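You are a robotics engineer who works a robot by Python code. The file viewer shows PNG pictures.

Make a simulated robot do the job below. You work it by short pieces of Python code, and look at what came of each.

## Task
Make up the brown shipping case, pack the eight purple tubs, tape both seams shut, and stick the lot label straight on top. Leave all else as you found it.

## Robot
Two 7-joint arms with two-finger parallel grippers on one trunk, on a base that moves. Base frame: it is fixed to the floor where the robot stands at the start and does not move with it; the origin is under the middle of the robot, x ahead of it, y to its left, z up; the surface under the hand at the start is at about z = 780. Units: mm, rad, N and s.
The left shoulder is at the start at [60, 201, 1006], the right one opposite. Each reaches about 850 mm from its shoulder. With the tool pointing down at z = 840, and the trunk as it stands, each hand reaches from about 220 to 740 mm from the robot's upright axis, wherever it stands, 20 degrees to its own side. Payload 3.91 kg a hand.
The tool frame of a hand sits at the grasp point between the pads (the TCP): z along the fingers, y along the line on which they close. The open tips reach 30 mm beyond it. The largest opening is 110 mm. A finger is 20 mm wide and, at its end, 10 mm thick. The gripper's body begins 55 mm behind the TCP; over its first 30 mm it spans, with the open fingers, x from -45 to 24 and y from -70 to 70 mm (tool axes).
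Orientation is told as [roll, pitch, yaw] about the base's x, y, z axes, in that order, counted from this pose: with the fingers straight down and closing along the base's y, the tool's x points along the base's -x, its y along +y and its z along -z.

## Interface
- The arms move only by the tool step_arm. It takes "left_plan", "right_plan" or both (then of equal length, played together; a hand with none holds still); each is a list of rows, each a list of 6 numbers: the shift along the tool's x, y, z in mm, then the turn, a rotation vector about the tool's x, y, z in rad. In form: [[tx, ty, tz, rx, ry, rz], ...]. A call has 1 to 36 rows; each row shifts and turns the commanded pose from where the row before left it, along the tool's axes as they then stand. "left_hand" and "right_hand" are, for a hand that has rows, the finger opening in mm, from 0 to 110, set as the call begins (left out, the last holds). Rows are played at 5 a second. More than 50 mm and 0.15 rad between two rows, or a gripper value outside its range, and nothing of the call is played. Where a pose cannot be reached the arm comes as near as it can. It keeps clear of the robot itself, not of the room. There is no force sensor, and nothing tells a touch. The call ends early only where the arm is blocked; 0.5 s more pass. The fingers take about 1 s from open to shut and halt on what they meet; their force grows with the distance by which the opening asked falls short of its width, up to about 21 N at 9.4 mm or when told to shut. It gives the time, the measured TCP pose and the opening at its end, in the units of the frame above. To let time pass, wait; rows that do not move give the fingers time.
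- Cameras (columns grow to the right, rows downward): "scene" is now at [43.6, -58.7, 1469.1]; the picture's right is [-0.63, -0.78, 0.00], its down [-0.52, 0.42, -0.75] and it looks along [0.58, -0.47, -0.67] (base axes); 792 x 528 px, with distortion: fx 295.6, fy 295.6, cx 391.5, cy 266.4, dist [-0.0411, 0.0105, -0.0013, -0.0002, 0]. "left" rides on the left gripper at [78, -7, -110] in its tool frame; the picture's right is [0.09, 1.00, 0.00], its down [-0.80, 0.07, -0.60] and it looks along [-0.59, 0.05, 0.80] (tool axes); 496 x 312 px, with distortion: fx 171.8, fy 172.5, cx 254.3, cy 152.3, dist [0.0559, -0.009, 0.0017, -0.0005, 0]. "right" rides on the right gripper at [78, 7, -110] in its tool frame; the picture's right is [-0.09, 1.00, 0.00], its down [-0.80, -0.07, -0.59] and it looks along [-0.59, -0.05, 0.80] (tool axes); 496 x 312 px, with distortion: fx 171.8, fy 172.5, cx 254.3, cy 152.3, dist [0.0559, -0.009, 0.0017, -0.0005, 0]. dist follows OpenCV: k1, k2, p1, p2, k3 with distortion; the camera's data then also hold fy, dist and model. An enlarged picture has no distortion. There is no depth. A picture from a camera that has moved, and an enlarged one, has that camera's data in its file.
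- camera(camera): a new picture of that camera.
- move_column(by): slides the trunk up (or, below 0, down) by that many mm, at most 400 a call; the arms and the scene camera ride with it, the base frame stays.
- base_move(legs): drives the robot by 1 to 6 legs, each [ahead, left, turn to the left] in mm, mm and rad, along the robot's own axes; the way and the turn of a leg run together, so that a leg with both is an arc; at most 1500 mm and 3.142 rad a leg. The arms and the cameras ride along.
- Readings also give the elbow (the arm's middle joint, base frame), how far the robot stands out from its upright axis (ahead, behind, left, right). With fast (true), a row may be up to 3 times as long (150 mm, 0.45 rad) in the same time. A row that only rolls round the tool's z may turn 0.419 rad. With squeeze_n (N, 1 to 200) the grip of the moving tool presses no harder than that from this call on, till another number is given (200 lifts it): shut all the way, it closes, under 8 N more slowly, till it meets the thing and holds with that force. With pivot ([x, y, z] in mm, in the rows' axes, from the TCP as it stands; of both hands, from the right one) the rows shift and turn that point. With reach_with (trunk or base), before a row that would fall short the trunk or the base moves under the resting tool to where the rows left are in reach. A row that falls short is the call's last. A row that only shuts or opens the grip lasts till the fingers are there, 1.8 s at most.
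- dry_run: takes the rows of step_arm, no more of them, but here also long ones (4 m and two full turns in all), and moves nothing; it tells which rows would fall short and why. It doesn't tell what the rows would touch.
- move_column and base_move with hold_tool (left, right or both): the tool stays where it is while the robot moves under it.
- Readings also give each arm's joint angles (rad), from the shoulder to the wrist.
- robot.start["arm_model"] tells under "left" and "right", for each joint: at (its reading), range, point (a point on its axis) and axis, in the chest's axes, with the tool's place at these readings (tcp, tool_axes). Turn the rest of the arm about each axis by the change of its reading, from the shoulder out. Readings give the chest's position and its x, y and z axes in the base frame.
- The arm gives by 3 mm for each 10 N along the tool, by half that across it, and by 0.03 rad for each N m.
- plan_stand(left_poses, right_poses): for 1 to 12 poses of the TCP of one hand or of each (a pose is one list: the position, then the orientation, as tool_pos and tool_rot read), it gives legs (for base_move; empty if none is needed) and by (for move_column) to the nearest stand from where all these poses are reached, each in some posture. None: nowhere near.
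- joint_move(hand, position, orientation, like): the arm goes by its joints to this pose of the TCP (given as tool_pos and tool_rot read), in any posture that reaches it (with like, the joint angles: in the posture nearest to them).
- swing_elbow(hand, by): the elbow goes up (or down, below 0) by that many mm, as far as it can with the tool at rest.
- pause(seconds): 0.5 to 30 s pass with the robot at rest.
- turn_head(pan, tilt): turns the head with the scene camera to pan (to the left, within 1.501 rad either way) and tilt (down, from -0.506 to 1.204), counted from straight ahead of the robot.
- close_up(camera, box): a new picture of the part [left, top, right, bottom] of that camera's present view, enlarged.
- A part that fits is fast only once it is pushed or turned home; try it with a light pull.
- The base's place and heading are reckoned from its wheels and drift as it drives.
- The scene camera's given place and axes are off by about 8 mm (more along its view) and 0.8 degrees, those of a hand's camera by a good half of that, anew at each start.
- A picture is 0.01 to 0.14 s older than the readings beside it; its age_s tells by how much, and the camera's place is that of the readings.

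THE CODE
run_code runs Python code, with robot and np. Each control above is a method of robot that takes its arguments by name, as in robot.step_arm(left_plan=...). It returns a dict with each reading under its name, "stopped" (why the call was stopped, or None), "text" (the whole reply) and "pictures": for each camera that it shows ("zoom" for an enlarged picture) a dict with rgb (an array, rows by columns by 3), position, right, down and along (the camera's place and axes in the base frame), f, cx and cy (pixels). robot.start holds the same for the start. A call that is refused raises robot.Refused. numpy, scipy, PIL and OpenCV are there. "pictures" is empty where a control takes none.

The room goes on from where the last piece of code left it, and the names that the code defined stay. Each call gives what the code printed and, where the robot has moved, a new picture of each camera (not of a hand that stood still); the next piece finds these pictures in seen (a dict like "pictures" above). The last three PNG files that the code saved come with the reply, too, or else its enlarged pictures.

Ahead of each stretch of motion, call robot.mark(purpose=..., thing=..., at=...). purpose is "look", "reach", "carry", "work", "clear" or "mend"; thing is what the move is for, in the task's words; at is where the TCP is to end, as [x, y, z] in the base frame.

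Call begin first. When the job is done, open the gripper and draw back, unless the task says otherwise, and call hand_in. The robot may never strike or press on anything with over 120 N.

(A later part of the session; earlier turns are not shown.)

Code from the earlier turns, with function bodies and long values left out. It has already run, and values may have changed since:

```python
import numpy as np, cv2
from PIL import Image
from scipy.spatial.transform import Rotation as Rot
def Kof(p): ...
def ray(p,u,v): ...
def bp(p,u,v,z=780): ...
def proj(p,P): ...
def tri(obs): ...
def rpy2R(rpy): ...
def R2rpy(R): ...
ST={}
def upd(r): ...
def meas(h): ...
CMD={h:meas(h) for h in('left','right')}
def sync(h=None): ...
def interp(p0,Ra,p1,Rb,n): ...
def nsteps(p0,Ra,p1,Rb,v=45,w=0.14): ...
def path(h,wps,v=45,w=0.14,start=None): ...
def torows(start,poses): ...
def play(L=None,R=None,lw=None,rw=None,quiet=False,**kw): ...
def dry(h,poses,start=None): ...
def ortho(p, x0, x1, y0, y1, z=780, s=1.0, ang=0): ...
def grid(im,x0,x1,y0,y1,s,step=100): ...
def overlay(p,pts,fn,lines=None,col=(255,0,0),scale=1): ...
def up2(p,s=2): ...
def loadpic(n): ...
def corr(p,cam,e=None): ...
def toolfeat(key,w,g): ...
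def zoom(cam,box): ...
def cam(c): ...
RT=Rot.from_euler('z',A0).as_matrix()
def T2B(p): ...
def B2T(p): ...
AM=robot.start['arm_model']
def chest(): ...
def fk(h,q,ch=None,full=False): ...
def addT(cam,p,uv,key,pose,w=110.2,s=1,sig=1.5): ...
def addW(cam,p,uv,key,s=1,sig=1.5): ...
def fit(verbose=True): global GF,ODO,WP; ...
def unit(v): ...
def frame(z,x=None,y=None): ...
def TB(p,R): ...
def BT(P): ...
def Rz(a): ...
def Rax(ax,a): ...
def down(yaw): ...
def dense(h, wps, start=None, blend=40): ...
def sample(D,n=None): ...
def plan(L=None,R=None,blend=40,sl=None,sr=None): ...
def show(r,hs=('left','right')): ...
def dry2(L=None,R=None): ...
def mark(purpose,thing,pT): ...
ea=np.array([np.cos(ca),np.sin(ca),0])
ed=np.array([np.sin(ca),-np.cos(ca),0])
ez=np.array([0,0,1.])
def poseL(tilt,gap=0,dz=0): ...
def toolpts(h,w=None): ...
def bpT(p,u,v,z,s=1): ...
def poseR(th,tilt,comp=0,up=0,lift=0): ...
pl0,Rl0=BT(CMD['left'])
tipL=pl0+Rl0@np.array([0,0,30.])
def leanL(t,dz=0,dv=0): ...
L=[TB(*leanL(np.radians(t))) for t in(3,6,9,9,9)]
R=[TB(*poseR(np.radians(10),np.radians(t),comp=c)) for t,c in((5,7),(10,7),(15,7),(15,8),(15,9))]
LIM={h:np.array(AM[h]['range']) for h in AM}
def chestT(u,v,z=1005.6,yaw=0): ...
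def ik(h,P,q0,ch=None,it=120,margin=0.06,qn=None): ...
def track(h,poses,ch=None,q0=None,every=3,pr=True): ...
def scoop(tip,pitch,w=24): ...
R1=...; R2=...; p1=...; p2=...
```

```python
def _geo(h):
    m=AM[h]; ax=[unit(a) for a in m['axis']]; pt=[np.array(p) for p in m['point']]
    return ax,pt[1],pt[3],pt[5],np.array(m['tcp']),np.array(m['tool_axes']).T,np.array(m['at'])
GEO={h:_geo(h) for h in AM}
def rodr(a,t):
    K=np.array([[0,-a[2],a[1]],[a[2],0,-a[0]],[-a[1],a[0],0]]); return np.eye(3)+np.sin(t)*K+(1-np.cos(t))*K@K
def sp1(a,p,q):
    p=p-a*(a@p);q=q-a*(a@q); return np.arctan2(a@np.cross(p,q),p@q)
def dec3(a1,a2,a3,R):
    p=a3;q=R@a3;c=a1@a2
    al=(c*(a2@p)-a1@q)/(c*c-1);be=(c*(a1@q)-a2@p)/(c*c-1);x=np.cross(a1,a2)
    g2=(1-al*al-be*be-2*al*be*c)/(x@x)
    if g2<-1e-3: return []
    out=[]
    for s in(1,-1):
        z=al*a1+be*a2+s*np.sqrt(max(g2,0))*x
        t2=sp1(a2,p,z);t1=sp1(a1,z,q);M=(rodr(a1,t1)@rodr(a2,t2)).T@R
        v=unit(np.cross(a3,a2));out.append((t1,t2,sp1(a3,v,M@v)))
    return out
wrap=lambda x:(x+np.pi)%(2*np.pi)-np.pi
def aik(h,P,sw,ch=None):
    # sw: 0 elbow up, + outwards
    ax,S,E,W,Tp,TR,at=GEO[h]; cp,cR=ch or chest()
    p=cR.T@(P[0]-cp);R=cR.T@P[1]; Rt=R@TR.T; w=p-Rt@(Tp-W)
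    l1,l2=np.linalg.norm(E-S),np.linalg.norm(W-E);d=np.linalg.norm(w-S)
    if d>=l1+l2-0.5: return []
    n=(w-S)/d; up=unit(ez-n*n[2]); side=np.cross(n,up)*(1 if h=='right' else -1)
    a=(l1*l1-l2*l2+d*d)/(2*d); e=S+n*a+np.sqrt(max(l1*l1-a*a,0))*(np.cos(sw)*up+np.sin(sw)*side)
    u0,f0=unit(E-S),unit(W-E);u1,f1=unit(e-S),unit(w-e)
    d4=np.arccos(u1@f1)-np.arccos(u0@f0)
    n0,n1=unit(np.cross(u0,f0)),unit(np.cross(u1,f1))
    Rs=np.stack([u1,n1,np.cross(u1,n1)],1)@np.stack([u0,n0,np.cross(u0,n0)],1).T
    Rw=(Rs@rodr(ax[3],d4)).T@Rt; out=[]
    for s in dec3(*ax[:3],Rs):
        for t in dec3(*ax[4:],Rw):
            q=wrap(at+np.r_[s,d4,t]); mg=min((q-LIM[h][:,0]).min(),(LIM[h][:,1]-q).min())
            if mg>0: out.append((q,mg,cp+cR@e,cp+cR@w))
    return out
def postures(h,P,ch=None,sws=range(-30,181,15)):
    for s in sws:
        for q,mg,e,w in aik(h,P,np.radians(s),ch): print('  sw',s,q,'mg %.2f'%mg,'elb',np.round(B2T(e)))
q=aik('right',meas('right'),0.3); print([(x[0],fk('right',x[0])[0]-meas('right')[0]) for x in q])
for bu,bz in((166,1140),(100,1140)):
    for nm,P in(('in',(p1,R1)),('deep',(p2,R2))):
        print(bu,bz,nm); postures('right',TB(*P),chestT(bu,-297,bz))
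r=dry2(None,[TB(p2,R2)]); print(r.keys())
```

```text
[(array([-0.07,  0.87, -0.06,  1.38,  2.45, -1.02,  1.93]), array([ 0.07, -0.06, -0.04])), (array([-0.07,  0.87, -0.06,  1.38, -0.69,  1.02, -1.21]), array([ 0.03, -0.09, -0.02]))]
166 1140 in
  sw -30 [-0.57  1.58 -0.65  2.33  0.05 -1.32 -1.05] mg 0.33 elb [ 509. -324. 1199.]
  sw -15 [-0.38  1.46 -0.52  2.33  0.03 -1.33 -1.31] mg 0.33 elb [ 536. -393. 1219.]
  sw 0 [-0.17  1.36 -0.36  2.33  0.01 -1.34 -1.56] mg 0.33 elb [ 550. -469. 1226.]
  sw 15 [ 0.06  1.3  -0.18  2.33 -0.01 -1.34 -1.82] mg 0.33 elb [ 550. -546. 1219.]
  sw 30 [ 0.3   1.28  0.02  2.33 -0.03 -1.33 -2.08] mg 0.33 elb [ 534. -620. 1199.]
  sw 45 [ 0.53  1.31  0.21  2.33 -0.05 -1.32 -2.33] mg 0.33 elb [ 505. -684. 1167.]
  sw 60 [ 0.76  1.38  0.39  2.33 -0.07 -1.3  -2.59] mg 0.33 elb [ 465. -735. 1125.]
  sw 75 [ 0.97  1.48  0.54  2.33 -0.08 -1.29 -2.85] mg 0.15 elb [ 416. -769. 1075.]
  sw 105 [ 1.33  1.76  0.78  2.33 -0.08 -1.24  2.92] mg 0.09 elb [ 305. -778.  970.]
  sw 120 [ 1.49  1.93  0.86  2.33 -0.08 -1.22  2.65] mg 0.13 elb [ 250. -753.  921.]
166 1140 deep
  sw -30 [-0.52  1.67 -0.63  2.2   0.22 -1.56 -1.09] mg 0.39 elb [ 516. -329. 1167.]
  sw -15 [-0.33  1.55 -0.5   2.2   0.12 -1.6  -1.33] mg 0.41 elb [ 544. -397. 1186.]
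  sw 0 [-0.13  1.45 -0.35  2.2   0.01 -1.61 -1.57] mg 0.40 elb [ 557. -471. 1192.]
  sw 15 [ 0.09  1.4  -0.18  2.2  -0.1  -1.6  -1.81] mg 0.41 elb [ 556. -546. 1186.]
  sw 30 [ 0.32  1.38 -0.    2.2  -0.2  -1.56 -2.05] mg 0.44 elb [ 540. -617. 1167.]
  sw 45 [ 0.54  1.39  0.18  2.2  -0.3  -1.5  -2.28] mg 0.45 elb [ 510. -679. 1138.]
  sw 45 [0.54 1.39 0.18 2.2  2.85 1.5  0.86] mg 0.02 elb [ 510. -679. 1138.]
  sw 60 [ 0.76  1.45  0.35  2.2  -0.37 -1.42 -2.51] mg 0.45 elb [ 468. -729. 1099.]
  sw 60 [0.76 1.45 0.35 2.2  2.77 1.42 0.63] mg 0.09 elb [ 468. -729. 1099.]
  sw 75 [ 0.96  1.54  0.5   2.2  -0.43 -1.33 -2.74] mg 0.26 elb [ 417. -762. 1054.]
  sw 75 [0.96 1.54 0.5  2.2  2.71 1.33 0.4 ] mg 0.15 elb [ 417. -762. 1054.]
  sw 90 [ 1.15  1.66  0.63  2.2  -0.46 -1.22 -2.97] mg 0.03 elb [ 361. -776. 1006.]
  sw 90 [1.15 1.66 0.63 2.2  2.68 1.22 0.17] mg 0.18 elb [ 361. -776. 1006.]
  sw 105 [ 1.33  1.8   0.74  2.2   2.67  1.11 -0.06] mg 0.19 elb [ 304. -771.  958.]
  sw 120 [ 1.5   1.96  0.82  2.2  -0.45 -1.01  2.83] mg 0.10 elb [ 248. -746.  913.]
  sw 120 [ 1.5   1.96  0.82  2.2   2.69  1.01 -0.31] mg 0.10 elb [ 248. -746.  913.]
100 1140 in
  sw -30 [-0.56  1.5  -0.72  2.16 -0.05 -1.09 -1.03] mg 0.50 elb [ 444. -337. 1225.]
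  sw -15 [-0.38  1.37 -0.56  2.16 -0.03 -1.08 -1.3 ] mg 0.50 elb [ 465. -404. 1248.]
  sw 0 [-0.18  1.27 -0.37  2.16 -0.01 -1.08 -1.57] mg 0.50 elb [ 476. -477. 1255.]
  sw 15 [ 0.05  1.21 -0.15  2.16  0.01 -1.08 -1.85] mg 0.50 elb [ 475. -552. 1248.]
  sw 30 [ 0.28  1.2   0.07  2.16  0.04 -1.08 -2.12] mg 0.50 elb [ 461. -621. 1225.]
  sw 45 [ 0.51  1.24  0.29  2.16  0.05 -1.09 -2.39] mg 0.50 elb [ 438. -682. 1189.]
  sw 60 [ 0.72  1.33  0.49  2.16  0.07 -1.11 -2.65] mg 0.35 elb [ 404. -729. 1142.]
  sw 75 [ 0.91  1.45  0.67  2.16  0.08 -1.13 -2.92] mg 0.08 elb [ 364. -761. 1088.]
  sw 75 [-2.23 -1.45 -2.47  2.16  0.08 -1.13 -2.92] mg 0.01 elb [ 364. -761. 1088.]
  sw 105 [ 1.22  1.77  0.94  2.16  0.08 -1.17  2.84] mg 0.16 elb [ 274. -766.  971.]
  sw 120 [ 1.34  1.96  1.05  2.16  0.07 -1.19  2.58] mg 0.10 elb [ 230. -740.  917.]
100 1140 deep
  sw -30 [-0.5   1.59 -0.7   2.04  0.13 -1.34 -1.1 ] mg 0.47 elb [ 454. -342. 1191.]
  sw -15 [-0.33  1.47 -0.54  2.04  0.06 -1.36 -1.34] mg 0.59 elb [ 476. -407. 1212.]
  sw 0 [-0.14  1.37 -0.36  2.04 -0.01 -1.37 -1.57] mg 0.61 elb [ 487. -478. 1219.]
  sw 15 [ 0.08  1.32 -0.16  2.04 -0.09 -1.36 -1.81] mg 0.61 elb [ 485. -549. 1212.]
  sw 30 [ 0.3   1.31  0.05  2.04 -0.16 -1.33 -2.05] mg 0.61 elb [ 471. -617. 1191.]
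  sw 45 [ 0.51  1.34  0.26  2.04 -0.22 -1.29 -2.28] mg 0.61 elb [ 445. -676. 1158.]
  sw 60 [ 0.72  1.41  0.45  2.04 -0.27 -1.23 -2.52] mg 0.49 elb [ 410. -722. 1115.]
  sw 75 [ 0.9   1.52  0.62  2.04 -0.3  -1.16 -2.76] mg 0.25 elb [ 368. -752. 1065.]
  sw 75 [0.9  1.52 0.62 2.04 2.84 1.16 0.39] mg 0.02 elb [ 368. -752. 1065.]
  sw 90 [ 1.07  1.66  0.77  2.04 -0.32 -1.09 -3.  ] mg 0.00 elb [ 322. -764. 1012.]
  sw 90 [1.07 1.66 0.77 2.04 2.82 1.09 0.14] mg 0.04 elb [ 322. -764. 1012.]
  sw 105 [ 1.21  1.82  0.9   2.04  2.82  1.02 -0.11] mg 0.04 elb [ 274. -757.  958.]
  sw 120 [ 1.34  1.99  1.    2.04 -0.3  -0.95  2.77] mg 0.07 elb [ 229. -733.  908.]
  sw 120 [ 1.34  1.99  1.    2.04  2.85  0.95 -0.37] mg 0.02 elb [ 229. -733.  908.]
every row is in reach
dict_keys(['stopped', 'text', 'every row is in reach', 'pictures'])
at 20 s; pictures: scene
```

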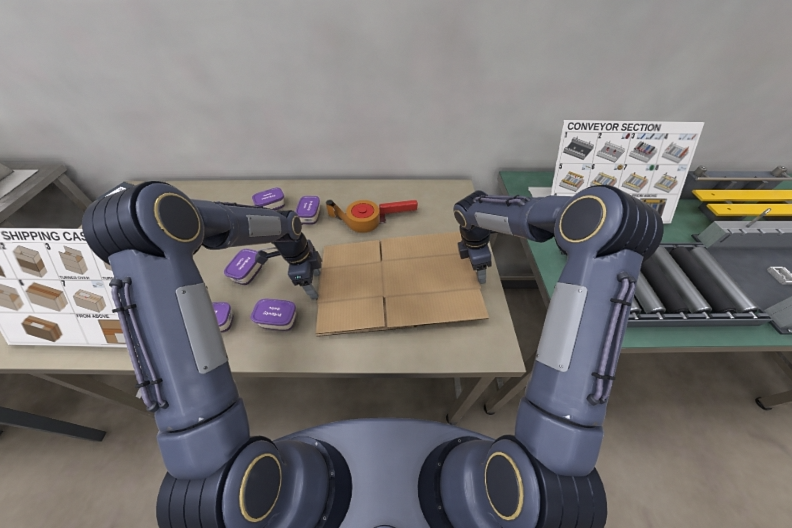

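```python
def scoop(tip,pitch,w=24):
    R=frame(ea*np.cos(pitch)-ez*np.sin(pitch),x=-ed)
    return np.array(tip)-R@np.array([0,-w/2,30.]),R
p1,R1=scoop([562,-335,786],np.radians(42)); p2,R2=scoop([612,-331,806],np.radians(25))
for bu,bz in((166,1005.6),(166,1140),(100,1140),(60,1060)):
    for nm,P in(('in',(p1,R1)),('deep',(p2,R2)),('up',([620,-300,1070],frame([0,0,-1],x=-ed))),('upback',([620,-300,1070],frame([-.4,0,-1],x=-ed)))):
        print(bu,bz,nm); postures('left',TB(*P),chestT(bu,-297,bz),sws=range(0,91,30))
```

```text
[ 483. -214. 1188.]
  sw 60 [-0.19  1.38  0.68  2.11  0.7  -1.81 -2.31] mg 0.20 elb [ 550. -131. 1089.]
  sw 60 [-0.19  1.38  0.68  2.11 -2.44  1.81  0.83] mg 0.20 elb [ 550. -131. 1089.]
166 1005.6 up
  sw 0 [-0.94  0.65 -0.53  1.29 -0.    1.44 -1.02] mg 0.57 elb [ 345. -157. 1315.]
  sw 30 [-0.43  0.62  0.31  1.29  2.7  -1.51  2.44] mg 0.16 elb [ 402.  -77. 1293.]
  sw 30 [-0.43  0.62  0.31  1.29 -0.44  1.51 -0.7 ] mg 0.49 elb [ 402.  -77. 1293.]
  sw 60 [-0.07  0.81  1.02  1.29  2.3  -1.71  2.7 ] mg 0.30 elb [ 468.  -31. 1232.]
  sw 60 [-0.07  0.81  1.02  1.29 -0.85  1.71 -0.44] mg 0.30 elb [ 468.  -31. 1232.]
  sw 90 [ 0.04  1.09  1.52  1.29  1.93 -1.99  2.87] mg 0.02 elb [ 524.  -31. 1149.]
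  sw 90 [ 0.04  1.09  1.52  1.29 -1.21  1.99 -0.27] mg 0.02 elb [ 524.  -31. 1149.]
166 1005.6 upback
  sw 0 [-0.74  0.84 -0.44  0.98  0.16  1.87 -1.07] mg 0.14 elb [ 410. -176. 1276.]
  sw 30 [-0.42  0.82  0.25  0.98 -0.22  1.88 -0.81] mg 0.13 elb [ 449. -109. 1258.]
  sw 60 [-0.16  0.94  0.88  0.98  2.55 -1.98  2.58] mg 0.03 elb [ 494.  -68. 1208.]
  sw 60 [-0.16  0.94  0.88  0.98 -0.6   1.98 -0.56] mg 0.03 elb [ 494.  -68. 1208.]
166 1140 in
  sw 0 [-1.02  1.49 -0.19  1.98  1.03 -0.85 -1.54] mg 0.57 elb [ 401. -355. 1264.]
  sw 0 [-1.02  1.49 -0.19  1.98 -2.12  0.85  1.61] mg 0.57 elb [ 401. -355. 1264.]
  sw 30 [-0.6   1.48  0.16  1.98  0.91 -1.23 -1.83] mg 0.57 elb [ 502. -263. 1233.]
  sw 30 [-0.6   1.48  0.16  1.98 -2.23  1.23  1.31] mg 0.57 elb [ 502. -263. 1233.]
  sw 60 [-0.2   1.62  0.49  1.98  0.7  -1.56 -2.15] mg 0.44 elb [ 555. -165. 1149.]
  sw 60 [-0.2   1.62  0.49  1.98 -2.44  1.56  0.99] mg 0.42 elb [ 555. -165. 1149.]
  sw 90 [ 0.14  1.86  0.75  1.98  0.4  -1.8  -2.54] mg 0.20 elb [ 545.  -86. 1034.]
  sw 90 [ 0.14  1.86  0.75  1.98 -2.75  1.8   0.61] mg 0.12 elb [ 545.  -86. 1034.]
166 1140 deep
  sw 0 [-0.97  1.6  -0.2   1.89  1.   -1.16 -1.52] mg 0.46 elb [ 415. -360. 1228.]
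  sw 0 [-0.97  1.6  -0.2   1.89 -2.14  1.16  1.62] mg 0.46 elb [ 415. -360. 1228.]
  sw 30 [-0.57  1.58  0.13  1.89  0.78 -1.51 -1.8 ] mg 0.48 elb [ 509. -267. 1199.]
  sw 30 [-0.57  1.58  0.13  1.89 -2.36  1.51  1.34] mg 0.48 elb [ 509. -267. 1199.]
  sw 60 [-0.18  1.7   0.43  1.89  0.47 -1.77 -2.16] mg 0.24 elb [ 555. -165. 1121.]
  sw 60 [-0.18  1.7   0.43  1.89 -2.67  1.77  0.98] mg 0.19 elb [ 555. -165. 1121.]
  sw 90 [ 0.17  1.91  0.69  1.89  0.07 -1.89 -2.6 ] mg 0.12 elb [ 538.  -82. 1015.]
166 1140 up
  sw 0 [-0.84  0.76 -0.46  1.55 -0.    1.05 -1.02] mg 0.95 elb [ 379. -175. 1430.]
  sw 30 [-0.33  0.74  0.32  1.55  2.59 -1.16  2.53] mg 0.27 elb [ 439.  -79. 1400.]
  sw 30 [-0.33  0.74  0.32  1.55 -0.55  1.16 -0.61] mg 0.85 elb [ 439.  -79. 1400.]
  sw 60 [ 0.04  0.95  0.96  1.55  2.15 -1.42  2.81] mg 0.19 elb [ 499.  -16. 1321.]
  sw 60 [ 0.04  0.95  0.96  1.55 -0.99  1.42 -0.33] mg 0.58 elb [ 499.  -16. 1321.]
  sw 90 [ 0.19  1.27  1.42  1.55  1.79 -1.77  2.96] mg 0.05 elb [ 542.   -4. 1213.]
  sw 90 [ 0.19  1.27  1.42  1.55 -1.35  1.77 -0.18] mg 0.24 elb [ 542.   -4. 1213.]
166 1140 upback
  sw 0 [-0.68  0.93 -0.4   1.25  0.15  1.5  -1.13] mg 0.51 elb [ 435. -186. 1388.]
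  sw 30 [-0.32  0.91  0.26  1.25  2.85 -1.52  2.33] mg 0.01 elb [ 478. -102. 1363.]
  sw 30 [-0.32  0.91  0.26  1.25 -0.29  1.52 -0.81] mg 0.48 elb [ 478. -102. 1363.]
  sw 60 [-0.02  1.07  0.86  1.25  2.44 -1.67  2.6 ] mg 0.33 elb [ 520.  -45. 1296.]
  sw 60 [-0.02  1.07  0.86  1.25 -0.7   1.67 -0.54] mg 0.33 elb [ 520.  -45. 1296.]
  sw 90 [ 0.12  1.33  1.35  1.25  2.07 -1.92  2.81] mg 0.09 elb [ 550.  -30. 1204.]
  sw 90 [ 0.12  1.33  1.35  1.25 -1.07  1.92 -0.33] mg 0.09 elb [ 550.  -30. 1204.]
100 1140 in
  sw 0 [-0.87  1.46 -0.24  1.84  0.97 -0.78 -1.68] mg 0.59 elb [ 374. -324. 1263.]
  sw 0 [-0.87  1.46 -0.24  1.84 -2.17  0.78  1.46] mg 0.59 elb [ 374. -324. 1263.]
  sw 30 [-0.47  1.45  0.15  1.84  0.86 -1.12 -2.01] mg 0.61 elb [ 457. -224. 1232.]
  sw 30 [-0.47  1.45  0.15  1.84 -2.28  1.12  1.14] mg 0.58 elb [ 457. -224. 1232.]
  sw 60 [-0.1   1.58  0.52  1.84  0.66 -1.42 -2.33] mg 0.48 elb [ 495. -127. 1149.]
  sw 60 [-0.1   1.58  0.52  1.84 -2.48  1.42  0.81] mg 0.38 elb [ 495. -127. 1149.]
  sw 90 [ 0.22  1.83  0.82  1.84  0.37 -1.64 -2.71] mg 0.23 elb [ 478.  -58. 1036.]
  sw 90 [ 0.22  1.83  0.82  1.84 -2.77  1.64  0.43] mg 0.10 elb [ 478.  -58. 1036.]
100 1140 deep
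  sw 0 [-0.83  1.57 -0.24  1.75  0.9  -1.08 -1.64] mg 0.49 elb [ 387. -328. 1227.]
  sw 0 [-0.83  1.57 -0.24  1.75 -2.24  1.08  1.5 ] mg 0.49 elb [ 387. -328. 1227.]
  sw 30 [-0.45  1.54  0.12  1.75  0.68 -1.38 -1.95] mg 0.52 elb [ 463. -228. 1199.]
  sw 30 [-0.45  1.54  0.12  1.75 -2.46  1.38  1.19] mg 0.41 elb [ 463. -228. 1199.]
  sw 60 [-0.08  1.66  0.47  1.75  0.39 -1.6  -2.31] mg 0.40 elb [ 494. -130. 1122.]
  sw 60 [-0.08  1.66  0.47  1.75 -2.75  1.6   0.83] mg 0.11 elb [ 494. -130. 1122.]
  sw 90 [ 0.24  1.88  0.77  1.75  0.04 -1.69 -2.71] mg 0.18 elb [ 471.  -59. 1017.]
100 1140 up
  sw 0 [-0.71  0.89 -0.41  1.27 -0.    1.17 -1.08] mg 0.84 elb [ 358. -183. 1398.]
  sw 30 [-0.33  0.87  0.26  1.27  2.61 -1.25  2.39] mg 0.25 elb [ 403.  -98. 1373.]
  sw 30 [-0.33  0.87  0.26  1.27 -0.53  1.25 -0.75] mg 0.76 elb [ 403.  -98. 1373.]
  sw 60 [-0.02  1.03  0.88  1.27  2.14 -1.47  2.63] mg 0.37 elb [ 449.  -41. 1305.]
  sw 60 [-0.02  1.03  0.88  1.27 -1.    1.47 -0.51] mg 0.53 elb [ 449.  -41. 1305.]
  sw 90 [ 0.12  1.3   1.37  1.27  1.73 -1.78  2.75] mg 0.23 elb [ 482.  -27. 1212.]
  sw 90 [ 0.12  1.3   1.37  1.27 -1.41  1.78 -0.4 ] mg 0.23 elb [ 482.  -27. 1212.]
100 1140 upback
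  sw 0 [-0.56  1.1  -0.37  0.88  0.13  1.67 -1.15] mg 0.33 elb [ 414. -192. 1339.]
  sw 30 [-0.32  1.09  0.22  0.88  2.83 -1.69  2.22] mg 0.03 elb [ 442. -129. 1321.]
  sw 30 [-0.32  1.09  0.22  0.88 -0.31  1.69 -0.92] mg 0.31 elb [ 442. -129. 1321.]
  sw 60 [-0.11  1.19  0.79  0.88  2.4  -1.81  2.43] mg 0.20 elb [ 470.  -85. 1271.]
  sw 60 [-0.11  1.19  0.79  0.88 -0.75  1.81 -0.72] mg 0.20 elb [ 470.  -85. 1271.]
  sw 90 [-0.    1.37  1.3   0.88  1.97 -2.    2.57] mg 0.01 elb [ 490.  -73. 1203.]
  sw 90 [-0.    1.37  1.3   0.88 -1.17  2.   -0.58] mg 0.01 elb [ 490.  -73. 1203.]
60 1060 in
  sw 0 [-0.86  1.23 -0.27  1.86  1.09 -0.66 -1.94] mg 0.80 elb [ 326. -283. 1249.]
  sw 0 [-0.86  1.23 -0.27  1.86 -2.05  0.65  1.2 ] mg 0.80 elb [ 326. -283. 1249.]
  sw 30 [-0.44  1.22  0.21  1.86  0.99 -1.03 -2.24] mg 0.77 elb [ 406. -181. 1216.]
  sw 30 [-0.44  1.22  0.21  1.86 -2.15  1.03  0.91] mg 0.71 elb [ 406. -181. 1216.]
  sw 60 [-0.06  1.39  0.66  1.86  0.8  -1.37 -2.52] mg 0.48 elb [ 450.  -93. 1125.]
  sw 60 [-0.06  1.39  0.66  1.86 -2.34  1.37  0.62] mg 0.52 elb [ 450.  -93. 1125.]
  sw 90 [ 0.21  1.69  1.    1.86  0.53 -1.64 -2.87] mg 0.14 elb [ 447.  -43. 1000.]
  sw 90 [ 0.21  1.69  1.    1.86 -2.61  1.64  0.28] mg 0.25 elb [ 447.  -43. 1000.]
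60 1060 deep
  sw 0 [-0.82  1.33 -0.27  1.79  0.91 -0.96 -1.8 ] mg 0.73 elb [ 343. -292. 1217.]
  sw 0 [-0.82  1.33 -0.27  1.79 -2.23  0.96  1.34] mg 0.63 elb [ 343. -292. 1217.]
  sw 30 [-0.42  1.32  0.18  1.79  0.74 -1.27 -2.12] mg 0.73 elb [ 418. -189. 1186.]
  sw 30 [-0.42  1.32  0.18  1.79 -2.4   1.27  1.02] mg 0.46 elb [ 418. -189. 1186.]
  sw 60 [-0.05  1.47  0.6   1.79  0.49 -1.52 -2.47] mg 0.49 elb [ 454.  -98. 1099.]
  sw 60 [-0.05  1.47  0.6   1.79 -2.65  1.52  0.67] mg 0.21 elb [ 454.  -98. 1099.]
  sw 90 [ 0.23  1.74  0.94  1.79  0.17 -1.66 -2.87] mg 0.13 elb [443. -43. 981.]
60 1060 up
  sw 0 [-0.66  0.93 -0.41  0.92 -0.    1.47 -1.11] mg 0.54 elb [ 333. -182. 1306.]
  sw 30 [-0.39  0.92  0.24  0.92  2.66 -1.53  2.27] mg 0.20 elb [ 367. -119. 1289.]
  sw 30 [-0.39  0.92  0.24  0.92 -0.48  1.53 -0.88] mg 0.48 elb [ 367. -119. 1289.]
  sw 60 [-0.16  1.03  0.84  0.92  2.2  -1.68  2.45] mg 0.32 elb [ 404.  -77. 1240.]
  sw 60 [-0.16  1.03  0.84  0.92 -0.94  1.68 -0.7 ] mg 0.32 elb [ 404.  -77. 1240.]
  sw 90 [-0.05  1.23  1.37  0.92  1.75 -1.9   2.54] mg 0.10 elb [ 436.  -70. 1173.]
  sw 90 [-0.05  1.23  1.37  0.92 -1.39  1.9  -0.6 ] mg 0.10 elb [ 436.  -70. 1173.]
60 1060 upback
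at 20 s; pictures: none, as the robot has not moved
```

```python
R=[TB(*poseR(np.radians(t),np.radians(k),comp=c)) for t,k,c in((8,11,6),(5,6,4),(2.6,2,3),(2.2,0,-1),(2.2,0,-7))]
L=[TB(*leanL(np.radians(t),dz,dv)) for t,dz,dv in((9,0,0),(9,0,0),(9,0,0),(9,.5,1),(9,2,5))]
mark('clear','brown shipping case',BT(R[-1])[0]+[0,0,135])
r=play(L,R,quiet=True)
e0={h:meas(h)[0]-CMD[h][0] for h in CMD}
def column(by,**kw):
    z0=ST['chest position'][2]; r=upd(robot.move_column(by=by,**kw))
    for h in CMD:
        if kw.get('hold_tool') not in(h,'both'): CMD[h]=(CMD[h][0]+[0,0,by],CMD[h][1])
    show(r); return r
print({h:B2T(e0[h]) for h in e0},ST['trunk travel left (down, up)'])
r=column(135)
zc4=zoom('scene',[320,250,490,365])
```

```text
{'left': array([ 1.59, -4.73,  0.27]), 'right': array([-0.82, -1.07,  1.49])} [-450.0, 140.0]
left T [696.3 -92.5 942.4] z [ 0.01 -0.16 -0.99] x [-0.07  0.99 -0.16] w 70.0 | err [ 0.2 -1.2 -3.5] [0.001, 0.002, 0.001] 
   q [0.016, 0.806, -0.077, 1.532, -0.194, 0.789, -1.431] elb [ 467.  -12. 1357.]
right T [ 731.  -565.9  946.6] z [ 0. -0. -1.] x [ 0.07 -1.    0.  ] w 70.1 | err [-0.4 -1.7  0.9] [-0.001, -0.002, 0.0] 
   q [0.255, 0.873, 0.236, 1.349, -0.648, 0.993, -1.37] elb [ 475. -635. 1321.]
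t 24.3 stopped None chest [ 167.26 -296.39 1140.  ]
at 24 s; pictures: scene, right, left, 068_zoom.png
```

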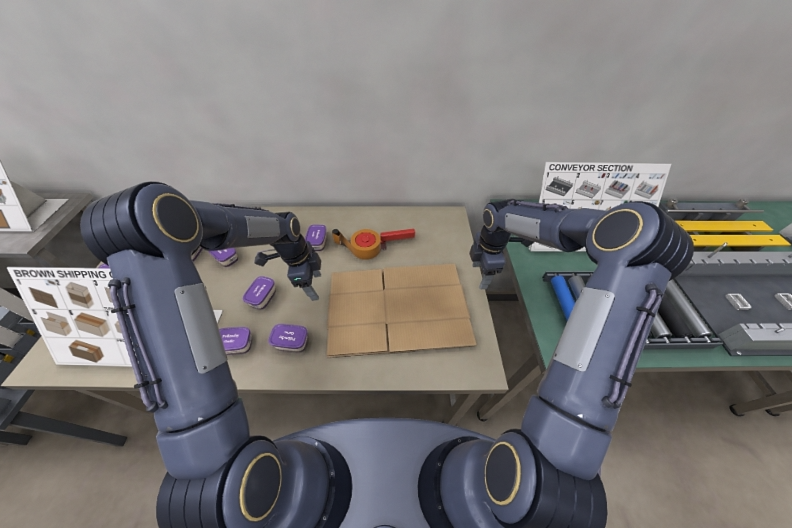

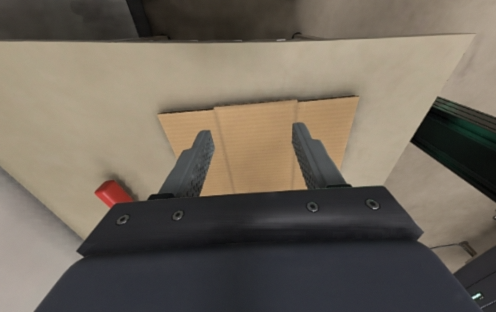

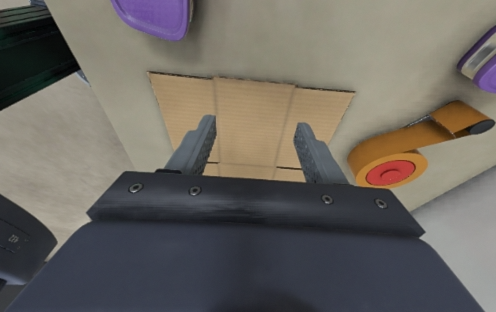

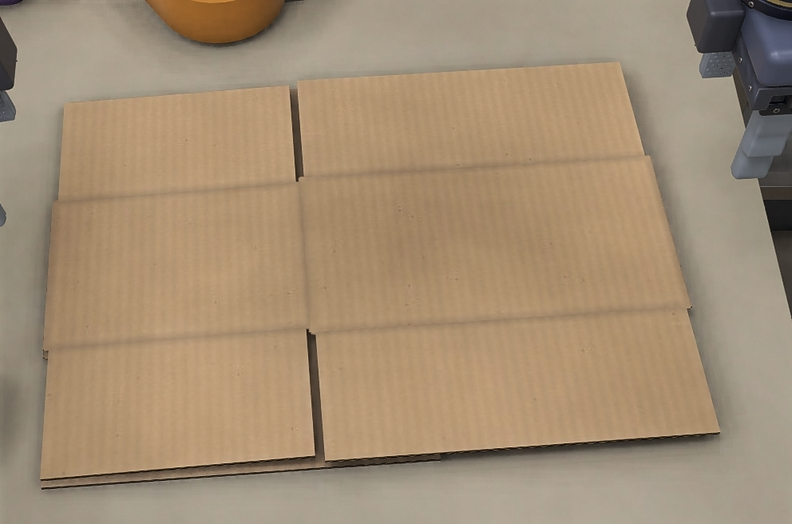

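```python
ZT=780.
CMD['left']=(CMD['left'][0]+T2B([0.5,-0.7,-3.5]),CMD['left'][1]); CMD['right']=(CMD['right'][0]+T2B([-0.5,-1.2,0.8]),CMD['right'][1])
for n,uv,z in[('nl',(41,478),787),('sl_s',(314,455),792),('sl_l',(324,460),792),('bl',(440,458),782.5),('nr',(719,432),790),('fl',(64,102),787),('fr',(620,62),791),('crease near slot',(315,333),791),('crease near R',(690,306),790)]: print(n,bpT(zc4,*uv,z))
gl=zoom('left',[340,85,496,195]); Image.fromarray(up2(gl)).save('g1.png')
hl4=zoom('left',[130,55,370,205]); hr4=zoom('right',[140,80,380,230])
Image.fromarray(np.hstack([up2(hl4),up2(hr4)])).save('g2.png')
```

```text
nl [ 547.46 -124.84  787.  ]
sl_s [ 559.93 -296.59  792.  ]
sl_l [ 556.61 -302.92  792.  ]
bl [ 561.73 -377.08  782.5 ]
nr [ 575.43 -556.62  790.  ]
fl [ 846.9  -102.45  787.  ]
fr [ 882.75 -535.63  791.  ]
crease near slot [ 646.32 -296.81  791.  ]
crease near R [ 666.73 -553.72  790.  ]
at 24 s; pictures: g1.png, g2.png
```

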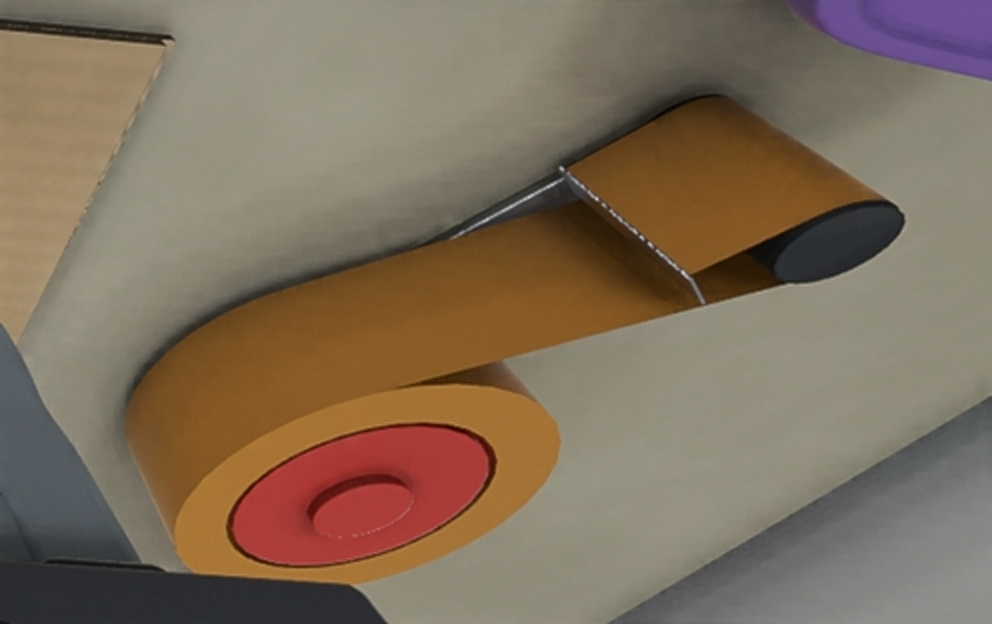

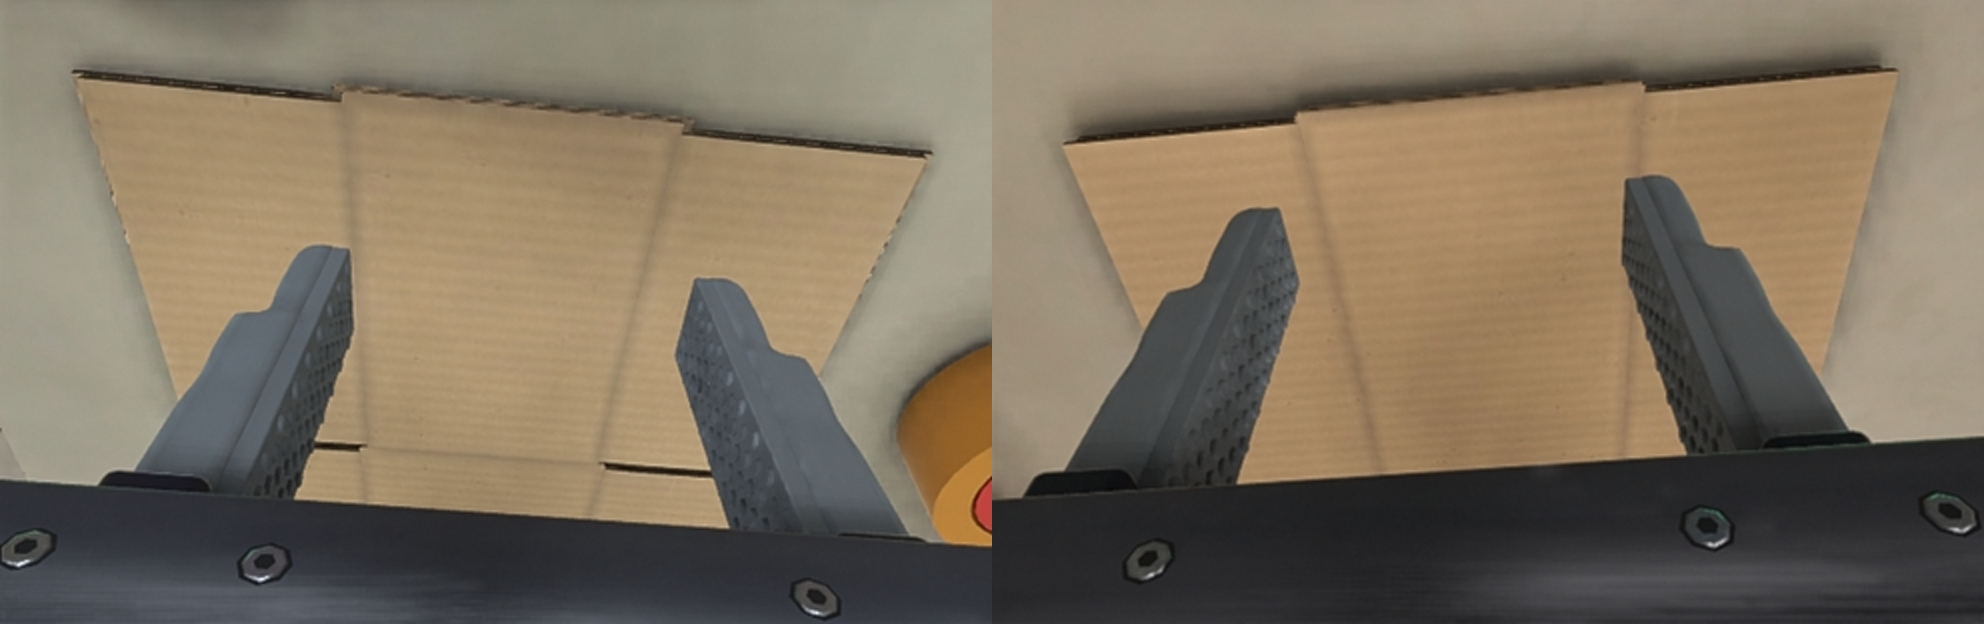

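```python
p1,R1=scoop([551,-336,789.0],np.radians(42))
Rr=BT(CMD['right'])[1]; ph=np.array([712,-480,796+30.])
L,R=plan(L=[(p1+[5,25,70],R1),(p1+[-8,0,16],R1,30),(p1,R1,10)],R=[(ph+[0,0,40],Rr,30),(ph,Rr,12)])
o=track('left',L,every=4); dry2(L,R)
mark('reach','top flap of the brown shipping case',p1)
r=play(L,R,lw=24)
hl=zoom('left',[190,80,320,170]); overlay(hl,toolpts('left'),'g1.png',scale=2)
a=zoom('scene',[350,315,450,380]); overlay(a,toolpts('left'),'g2.png')
```

```text
0 [-0.12  0.76 -0.15  1.75 -0.26  0.5  -1.28] elb [ 459.  -38. 1379.] wr [ 642. -102. 1135.] 
4 [-1.29  1.31 -0.75  2.21  0.1  -0.35 -0.64] elb [ 317. -358. 1330.] wr [ 444. -272. 1059.] 
8 [-1.71  1.77 -0.68  2.02  0.55 -0.23 -0.48] elb [ 181. -425. 1191.] wr [ 380. -348.  964.] 
9 [-1.69  1.79 -0.68  2.    0.55 -0.23 -0.48] elb [ 187. -427. 1183.] wr [ 385. -348.  955.] 
left hand would fall short: row 8, 9, 10 (row 8: the arm would meet the robot's body; short by 19.0 mm and 0.0 rad; the last pose is in reach with the trunk moved by -50.0 mm; with reach_with the robot looks for a place from which the rows are in reach)
left T [ 533.7 -325.9  857.2] z [ 0.74  0.06 -0.67] x [-0.07  1.    0.  ] w 24.3 | err [-3.1 11.1 39.2] [0.002, -0.002, 0.001] 
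   q [-1.536, 1.555, -0.593, 2.108, 0.855, -0.386, -0.993] elb [ 236. -411. 1262.]
right T [ 712.1 -479.9  842.9] z [ 0. -0. -1.] x [ 0.07 -1.    0.  ] w 70.1 | err [ 0.1  0.1 16.9] [-0.001, -0.002, 0.0] 
   q [0.117, 1.096, 0.145, 1.414, -0.737, 0.759, -1.121] elb [ 521. -586. 1277.]
t 26.9 stopped None chest [ 165.91 -297.9  1142.2 ]
at 27 s; pictures: scene, right, left, g1.png, g2.png
```

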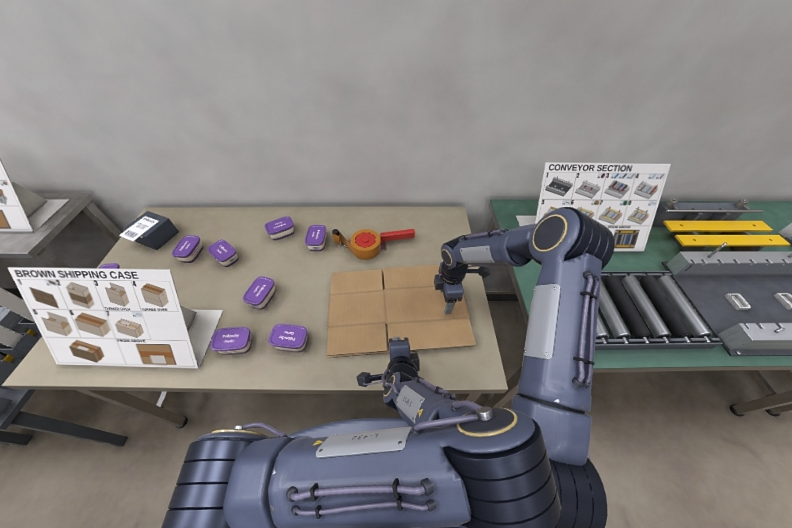

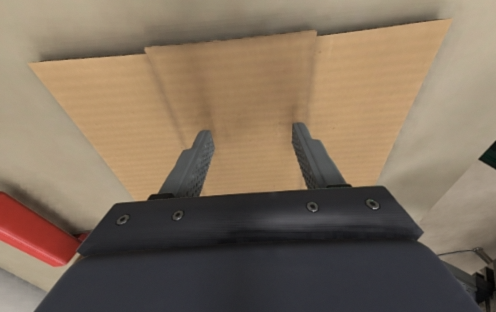

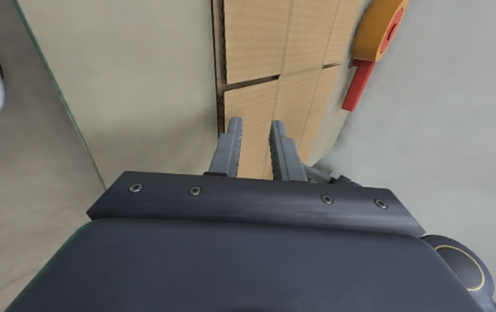

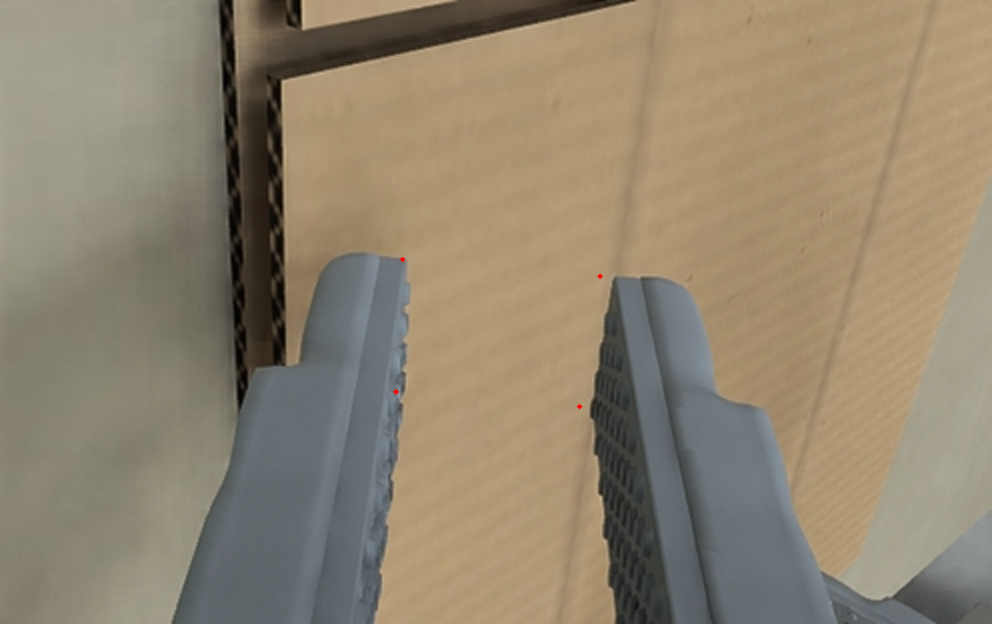

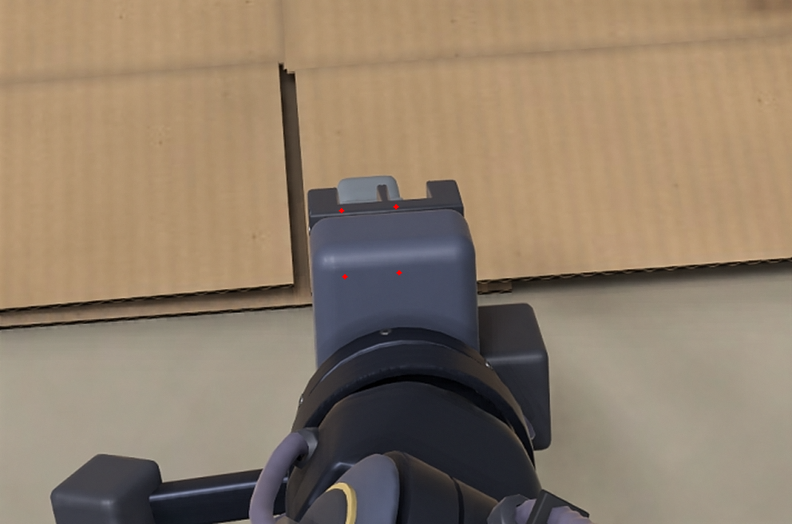

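```python
print(r['text'])
CMD['right']=R[7]; print(BT(R[7])[0],BT(L[7])[0]); sync('left')
def swivel(h,q=None,ch=None):
    q=ST[h+'_joint angles'] if q is None else q
    p,R,pts,ax=fk(h,q,ch,True); S,E,W=pts[1],pts[3],pts[5]
    n=unit(W-S); up=unit(ez-n*n[2]); side=np.cross(n,up)*(1 if h=='right' else -1)
    return np.degrees(np.arctan2((E-S)@side,(E-S)@up))
print(swivel('left'))
postures('left',CMD['left'],sws=range(-45,46,15))
_,Rup=None,frame([0.3,0,-1],x=-ed)
for sw in(-10,10,25):
    q0=[x[0] for x in aik('left',CMD['left'],np.radians(sw)) if x[0][5]<0][0]
    P,_=plan(L=[(p1,R1),(p2,R2),([600,-331,900],scoop([0,0,0],np.radians(45))[1]),([620,-300,1090],Rup),([700,-260,1060],frame([0,0,-1],x=-ed))])
    print(sw); o=track('left',P,q0=q0,every=2)
```

```text
time_s: 26.9
left_tool_pos: [428.3, -455.6, 857.2]
left_tool_rot: [0.84, 0.002, -1.765]
left_width: 24.3
left_joint angles: [-1.536, 1.555, -0.593, 2.108, 0.855, -0.386, -0.993]
left_elbow: [118.6, -459.0, 1262.5]
left hand out of reach, approached as far as the arm can: row 8 (row 8: the arm would meet the robot's body; short by 20.0 mm and 0.0 rad)
right_tool_pos: [559.6, -651.3, 842.9]
right_tool_rot: [-0.002, 0.001, 1.376]
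right_width: 70.1
right_joint angles: [0.117, 1.096, 0.145, 1.414, -0.737, 0.759, -1.121]
right_elbow: [347.6, -703.5, 1277.2]
left joints allow a turn about the tool's z of: [0.0, -5.76]
right joints allow a turn about the tool's z of: [3.665, -2.094]
trunk travel left (down, up): [-585.0, 5.0]
robot x, y, heading: [81.1, -330.6, -0.267]
stands out: [605.0, 287.0, 287.0, 361.0]
chest position: [81.1, -331.2, 1142.2]
chest axes: [[0.9641, -0.2655, -0.0019], [0.2655, 0.9641, 0.0011], [0.0015, -0.0016, 1.0]]
head pan, tilt: [0.0, 0.901]
[ 712.   -480.    843.34] [ 530.29 -334.27  839.83]
-35.02622263079655
  sw -45 [-1.65  1.65 -0.68  2.1   0.61 -0.28 -0.65] mg 0.41 elb [ 199. -420. 1233.]
  sw -45 [-1.65  1.65 -0.68  2.1  -2.53  0.28  2.49] mg 0.33 elb [ 199. -420. 1233.]
  sw -30 [-1.47  1.52 -0.54  2.1   0.94 -0.45 -1.13] mg 0.54 elb [ 259. -406. 1273.]
  sw -30 [-1.47  1.52 -0.54  2.1  -2.2   0.45  2.02] mg 0.54 elb [ 259. -406. 1273.]
  sw -15 [-1.27  1.43 -0.37  2.1   1.04 -0.65 -1.37] mg 0.55 elb [ 322. -380. 1297.]
  sw -15 [-1.27  1.43 -0.37  2.1  -2.1   0.65  1.77] mg 0.55 elb [ 322. -380. 1297.]
  sw 0 [-1.06  1.37 -0.19  2.1   1.05 -0.85 -1.55] mg 0.55 elb [ 386. -344. 1306.]
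  sw 0 [-1.06  1.37 -0.19  2.1  -2.09  0.85  1.6 ] mg 0.55 elb [ 386. -344. 1306.]
  sw 15 [-0.84  1.35  0.    2.1   1.02 -1.06 -1.69] mg 0.55 elb [ 444. -300. 1297.]
  sw 15 [-0.84  1.35  0.    2.1  -2.12  1.06  1.45] mg 0.55 elb [ 444. -300. 1297.]
  sw 30 [-0.62  1.37  0.2   2.1   0.97 -1.25 -1.83] mg 0.55 elb [ 494. -253. 1272.]
  sw 30 [-0.62  1.37  0.2   2.1  -2.18  1.25  1.31] mg 0.55 elb [ 494. -253. 1272.]
  sw 45 [-0.41  1.43  0.38  2.1   0.88 -1.44 -1.98] mg 0.55 elb [ 532. -204. 1233.]
  sw 45 [-0.41  1.43  0.38  2.1  -2.26  1.44  1.16] mg 0.55 elb [ 532. -204. 1233.]
-10
0 [-1.18  1.53 -0.3   1.99  1.05 -0.75 -1.41] elb [ 353. -384. 1262.] wr [ 387. -347.  955.] 
2 [-1.22  1.66 -0.38  1.9   1.1  -0.94 -1.36] elb [ 341. -403. 1223.] wr [ 400. -346.  921.] 
4 [-1.15  1.34 -0.44  2.    1.02 -0.59 -1.55] elb [ 358. -352. 1318.] wr [ 442. -342. 1017.] 
6 [-1.47  1.31 -1.02  2.    1.42  0.25 -1.95] elb [ 256. -371. 1335.] wr [ 488. -328. 1130.] 
8 [-1.48  1.22 -1.32  1.86  0.99  0.77 -1.69] elb [ 253. -352. 1361.] wr [ 536. -309. 1238.] 
10 [-1.19  1.18 -1.32  1.53  0.83  1.16 -1.66] elb [ 340. -324. 1363.] wr [ 636. -278. 1277.] 
11 [-0.98  1.22 -1.27  1.3   0.8   1.32 -1.65] elb [ 401. -305. 1341.] wr [ 700. -260. 1265.] 
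10
0 [-0.9   1.48 -0.07  1.99  1.01 -1.01 -1.61] elb [ 433. -333. 1263.] wr [ 387. -347.  955.] 
2 [-0.94  1.58 -0.17  1.9   0.99 -1.2  -1.54] elb [ 423. -354. 1232.] wr [ 400. -346.  921.] 
4 [-0.87  1.26 -0.16  2.    1.03 -0.86 -1.79] elb [ 432. -291. 1325.] wr [ 442. -342. 1017.] 
6 [-0.87  0.91 -0.22  2.    1.54 -0.5  -2.46] elb [ 397. -216. 1407.] wr [ 488. -328. 1130.] 
8 [ 0.3   0.93  1.19  1.89  1.63 -1.34 -2.94] elb [ 516.   59. 1216.] wr [ 555. -247. 1260.] FAIL 68 0.31
9 [ 0.47  0.87  1.3   1.8   1.78 -1.34 -2.94] elb [ 495.   90. 1223.] wr [ 586. -199. 1297.] FAIL 92 0.50
10 [ 0.62  1.45  1.73  1.62  1.52 -1.94 -2.94] elb [ 474.  125. 1200.] wr [ 659. -123. 1245.] FAIL 143 0.78
11 [ 0.27  1.64  1.85  1.6   1.41 -1.95 -2.94] elb [ 543.   11. 1180.] wr [ 614. -277. 1277.] FAIL 85 0.38
25
0 [-0.69  1.48  0.1   1.99  0.94 -1.2  -1.76] elb [ 484. -286. 1245.] wr [ 387. -347.  955.] 
2 [-0.74  1.57  0.    1.9   0.89 -1.39 -1.68] elb [ 475. -309. 1222.] wr [ 400. -346.  921.] 
4 [-0.65  1.25  0.06  2.    0.99 -1.05 -1.94] elb [ 479. -242. 1310.] wr [ 442. -342. 1017.] 
6 [-0.6   0.9   0.1   2.    1.44 -0.73 -2.5 ] elb [ 443. -163. 1391.] wr [ 488. -328. 1130.] 
8 [ 0.3   0.94  1.19  1.89  1.63 -1.34 -2.94] elb [ 516.   59. 1215.] wr [ 555. -247. 1260.] FAIL 68 0.31
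9 [ 0.49  0.87  1.31  1.8   1.78 -1.34 -2.94] elb [ 493.   94. 1222.] wr [ 587. -194. 1298.] FAIL 97 0.52
10 [ 0.64  1.18  1.45  1.62  1.78 -1.65 -2.94] elb [ 499.   99. 1111.] wr [ 658. -132. 1247.] FAIL 135 0.74
11 [ 0.27  1.36  1.56  1.61  1.67 -1.95 -2.94] elb [ 549.  -19. 1089.] wr [ 627. -262. 1269.] FAIL 79 0.49
at 27 s; pictures: none, as the robot has not moved
```

```python
def jpath(h,qa,qb,n=11,w=24):
    for t in np.linspace(0,1,n):
        p,R,pts,_=fk(h,np.array(qa)*(1-t)+np.array(qb)*t,None,True)
        X=B2T(p+np.array([[0,w/2+10,30],[0,-w/2-10,30],[95,0,-100],[24,57,-55],[24,-57,-55],[-24,57,-55],[-24,-57,-55]])@R.T)
        print('%.1f'%t,B2T(p),'minz',X[:,2].min().round(0),'elb',B2T(pts[3]).round(0))
qa=ST['left_joint angles']
for dz,sw in((45,20),(70,20)):
    Pj=TB(p1+[-8,5,dz],R1); qb=[x[0] for x in aik('left',Pj,np.radians(sw)) if x[0][5]>0][0]; print(qb); jpath('left',qa,qb)
```

```text
[-0.79  1.33  0.08  2.1  -2.1   1.12  1.39]
0.0 [ 532.52 -326.12  859.52] minz 823.0 elb [ 236. -411. 1263.]
0.1 [ 489.6  -317.97  817.98] minz 781.0 elb [ 261. -407. 1269.]
0.2 [ 446.01 -301.14  793.94] minz 758.0 elb [ 286. -400. 1275.]
0.3 [ 410.7  -278.95  785.8 ] minz 753.0 elb [ 311. -392. 1280.]
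0.4 [ 390.18 -255.8   788.95] minz 758.0 elb [ 335. -382. 1284.]
0.5 [ 387.4  -236.81  797.77] minz 769.0 elb [ 358. -370. 1288.]
0.6 [ 401.48 -227.14  807.67] minz 779.0 elb [ 380. -357. 1291.]
0.7 [ 428.48 -231.04  816.72] minz 786.0 elb [ 401. -342. 1293.]
0.8 [ 462.67 -250.79  826.16] minz 793.0 elb [ 420. -325. 1295.]
0.9 [ 497.9  -285.76  839.91] minz 804.0 elb [ 439. -307. 1296.]
1.0 [ 528.74 -332.05  863.03] minz 827.0 elb [ 456. -288. 1297.]
[-0.8   1.25  0.1   2.14 -2.06  1.1   1.34]
0.0 [ 532.52 -326.12  859.52] minz 823.0 elb [ 236. -411. 1263.]
0.1 [ 488.87 -319.25  819.93] minz 783.0 elb [ 261. -406. 1272.]
0.2 [ 444.68 -304.34  797.79] minz 762.0 elb [ 286. -398. 1280.]
0.3 [ 408.76 -284.15  791.33] minz 758.0 elb [ 310. -389. 1288.]
0.4 [ 387.56 -262.63  796.  ] minz 765.0 elb [ 333. -377. 1294.]
0.5 [ 384.07 -244.56  806.37] minz 777.0 elb [ 356. -364. 1300.]
0.6 [ 397.63 -234.92  818.18] minz 789.0 elb [ 377. -349. 1306.]
0.7 [ 424.57 -237.95  829.77] minz 799.0 elb [ 397. -333. 1310.]
0.8 [ 459.39 -256.    842.54] minz 809.0 elb [ 416. -315. 1314.]
0.9 [ 496.   -288.61  860.36] minz 824.0 elb [ 433. -295. 1318.]
1.0 [ 528.74 -332.05  888.03] minz 852.0 elb [ 449. -275. 1321.]
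at 27 s; pictures: none, as the robot has not moved
```

```python
LOG=[]
def ok(L=None,R=None):
    a={}
    for h,P in(('left',L),('right',R)):
        if P:
            k=int(np.ceil(len(P)/36)); Q=P[::-1][::k][::-1]; a[h+'_plan']=torows(CMD[h],Q)
    if len(a)==2:
        n=max(map(len,a.values()))
        for k in a: a[k]+=[[0.]*6]*(n-len(a[k]))
    t=robot.dry_run(**a)['text']
    if not t.startswith('every row'): raise RuntimeError(t)
_play=play
def play(L=None,R=None,check=True,**kw):
    if check: ok(L,R)
    q0={h:list(ST[h+'_joint angles']) for h in CMD}; ch=chest()
    r=_play(L,R,**kw)
    for h,P in(('left',L),('right',R)):
        if P: LOG.append((h,q0[h],ch,P,list(ST[h+'_joint angles'])))
    if 'out of reach' in r['text'] or r['stopped']: print('!!!',[l for l in r['text'].split('\n') if 'reach' in l or 'block' in l or 'stop' in l])
    return r
def jmove(h,P,q):
    r=upd(robot.joint_move(hand=h,position=[float(x) for x in P[0]],orientation=[float(x) for x in R2rpy(P[1])],like=[float(x) for x in q])); CMD[h]=P; show(r,[h]); return r
pc=BT(CMD['left'])[0]
L,_=plan(L=[(pc+[0,0,65],R1)])
mark('mend','left arm posture for the case flap',pc+[0,0,65])
r=play(L)
Pj=TB(p1+[-8,3,65],R1); qb=[x[0] for x in aik('left',Pj,np.radians(20)) if x[0][5]>0][0]; jpath('left',ST['left_joint angles'],qb)
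```

```text
left T [ 533.  -325.3  925.3] z [ 0.74  0.05 -0.67] x [-0.07  1.    0.  ] w 24.3 | err [-0.7  0.6  3.1] [0.001, 0.003, -0.0] 
   q [-1.635, 1.382, -0.726, 2.199, 0.836, -0.25, -1.068] elb [ 202. -381. 1314.]
t 28.4 stopped None chest [ 165.81 -297.93 1142.2 ]
0.0 [ 531.7  -324.17  926.13] minz 890.0 elb [ 203. -385. 1316.]
0.1 [ 495.18 -313.57  881.22] minz 844.0 elb [ 231. -384. 1319.]
0.2 [ 457.58 -294.61  852.34] minz 816.0 elb [ 258. -380. 1322.]
0.3 [ 426.89 -271.34  838.62] minz 805.0 elb [ 286. -374. 1324.]
0.4 [ 409.02 -248.51  836.15] minz 805.0 elb [ 312. -366. 1325.]
0.5 [ 406.64 -231.08  839.77] minz 810.0 elb [ 338. -356. 1325.]
0.6 [ 418.98 -223.67  845.07] minz 815.0 elb [ 363. -344. 1325.]
0.7 [ 442.46 -229.86  849.93] minz 819.0 elb [ 387. -330. 1323.]
0.8 [ 471.98 -251.37  855.28] minz 822.0 elb [ 409. -315. 1322.]
0.9 [ 502.22 -287.36  864.68] minz 829.0 elb [ 430. -297. 1319.]
1.0 [ 528.74 -334.07  883.05] minz 847.0 elb [ 450. -278. 1316.]
at 28 s; pictures: scene, left
```

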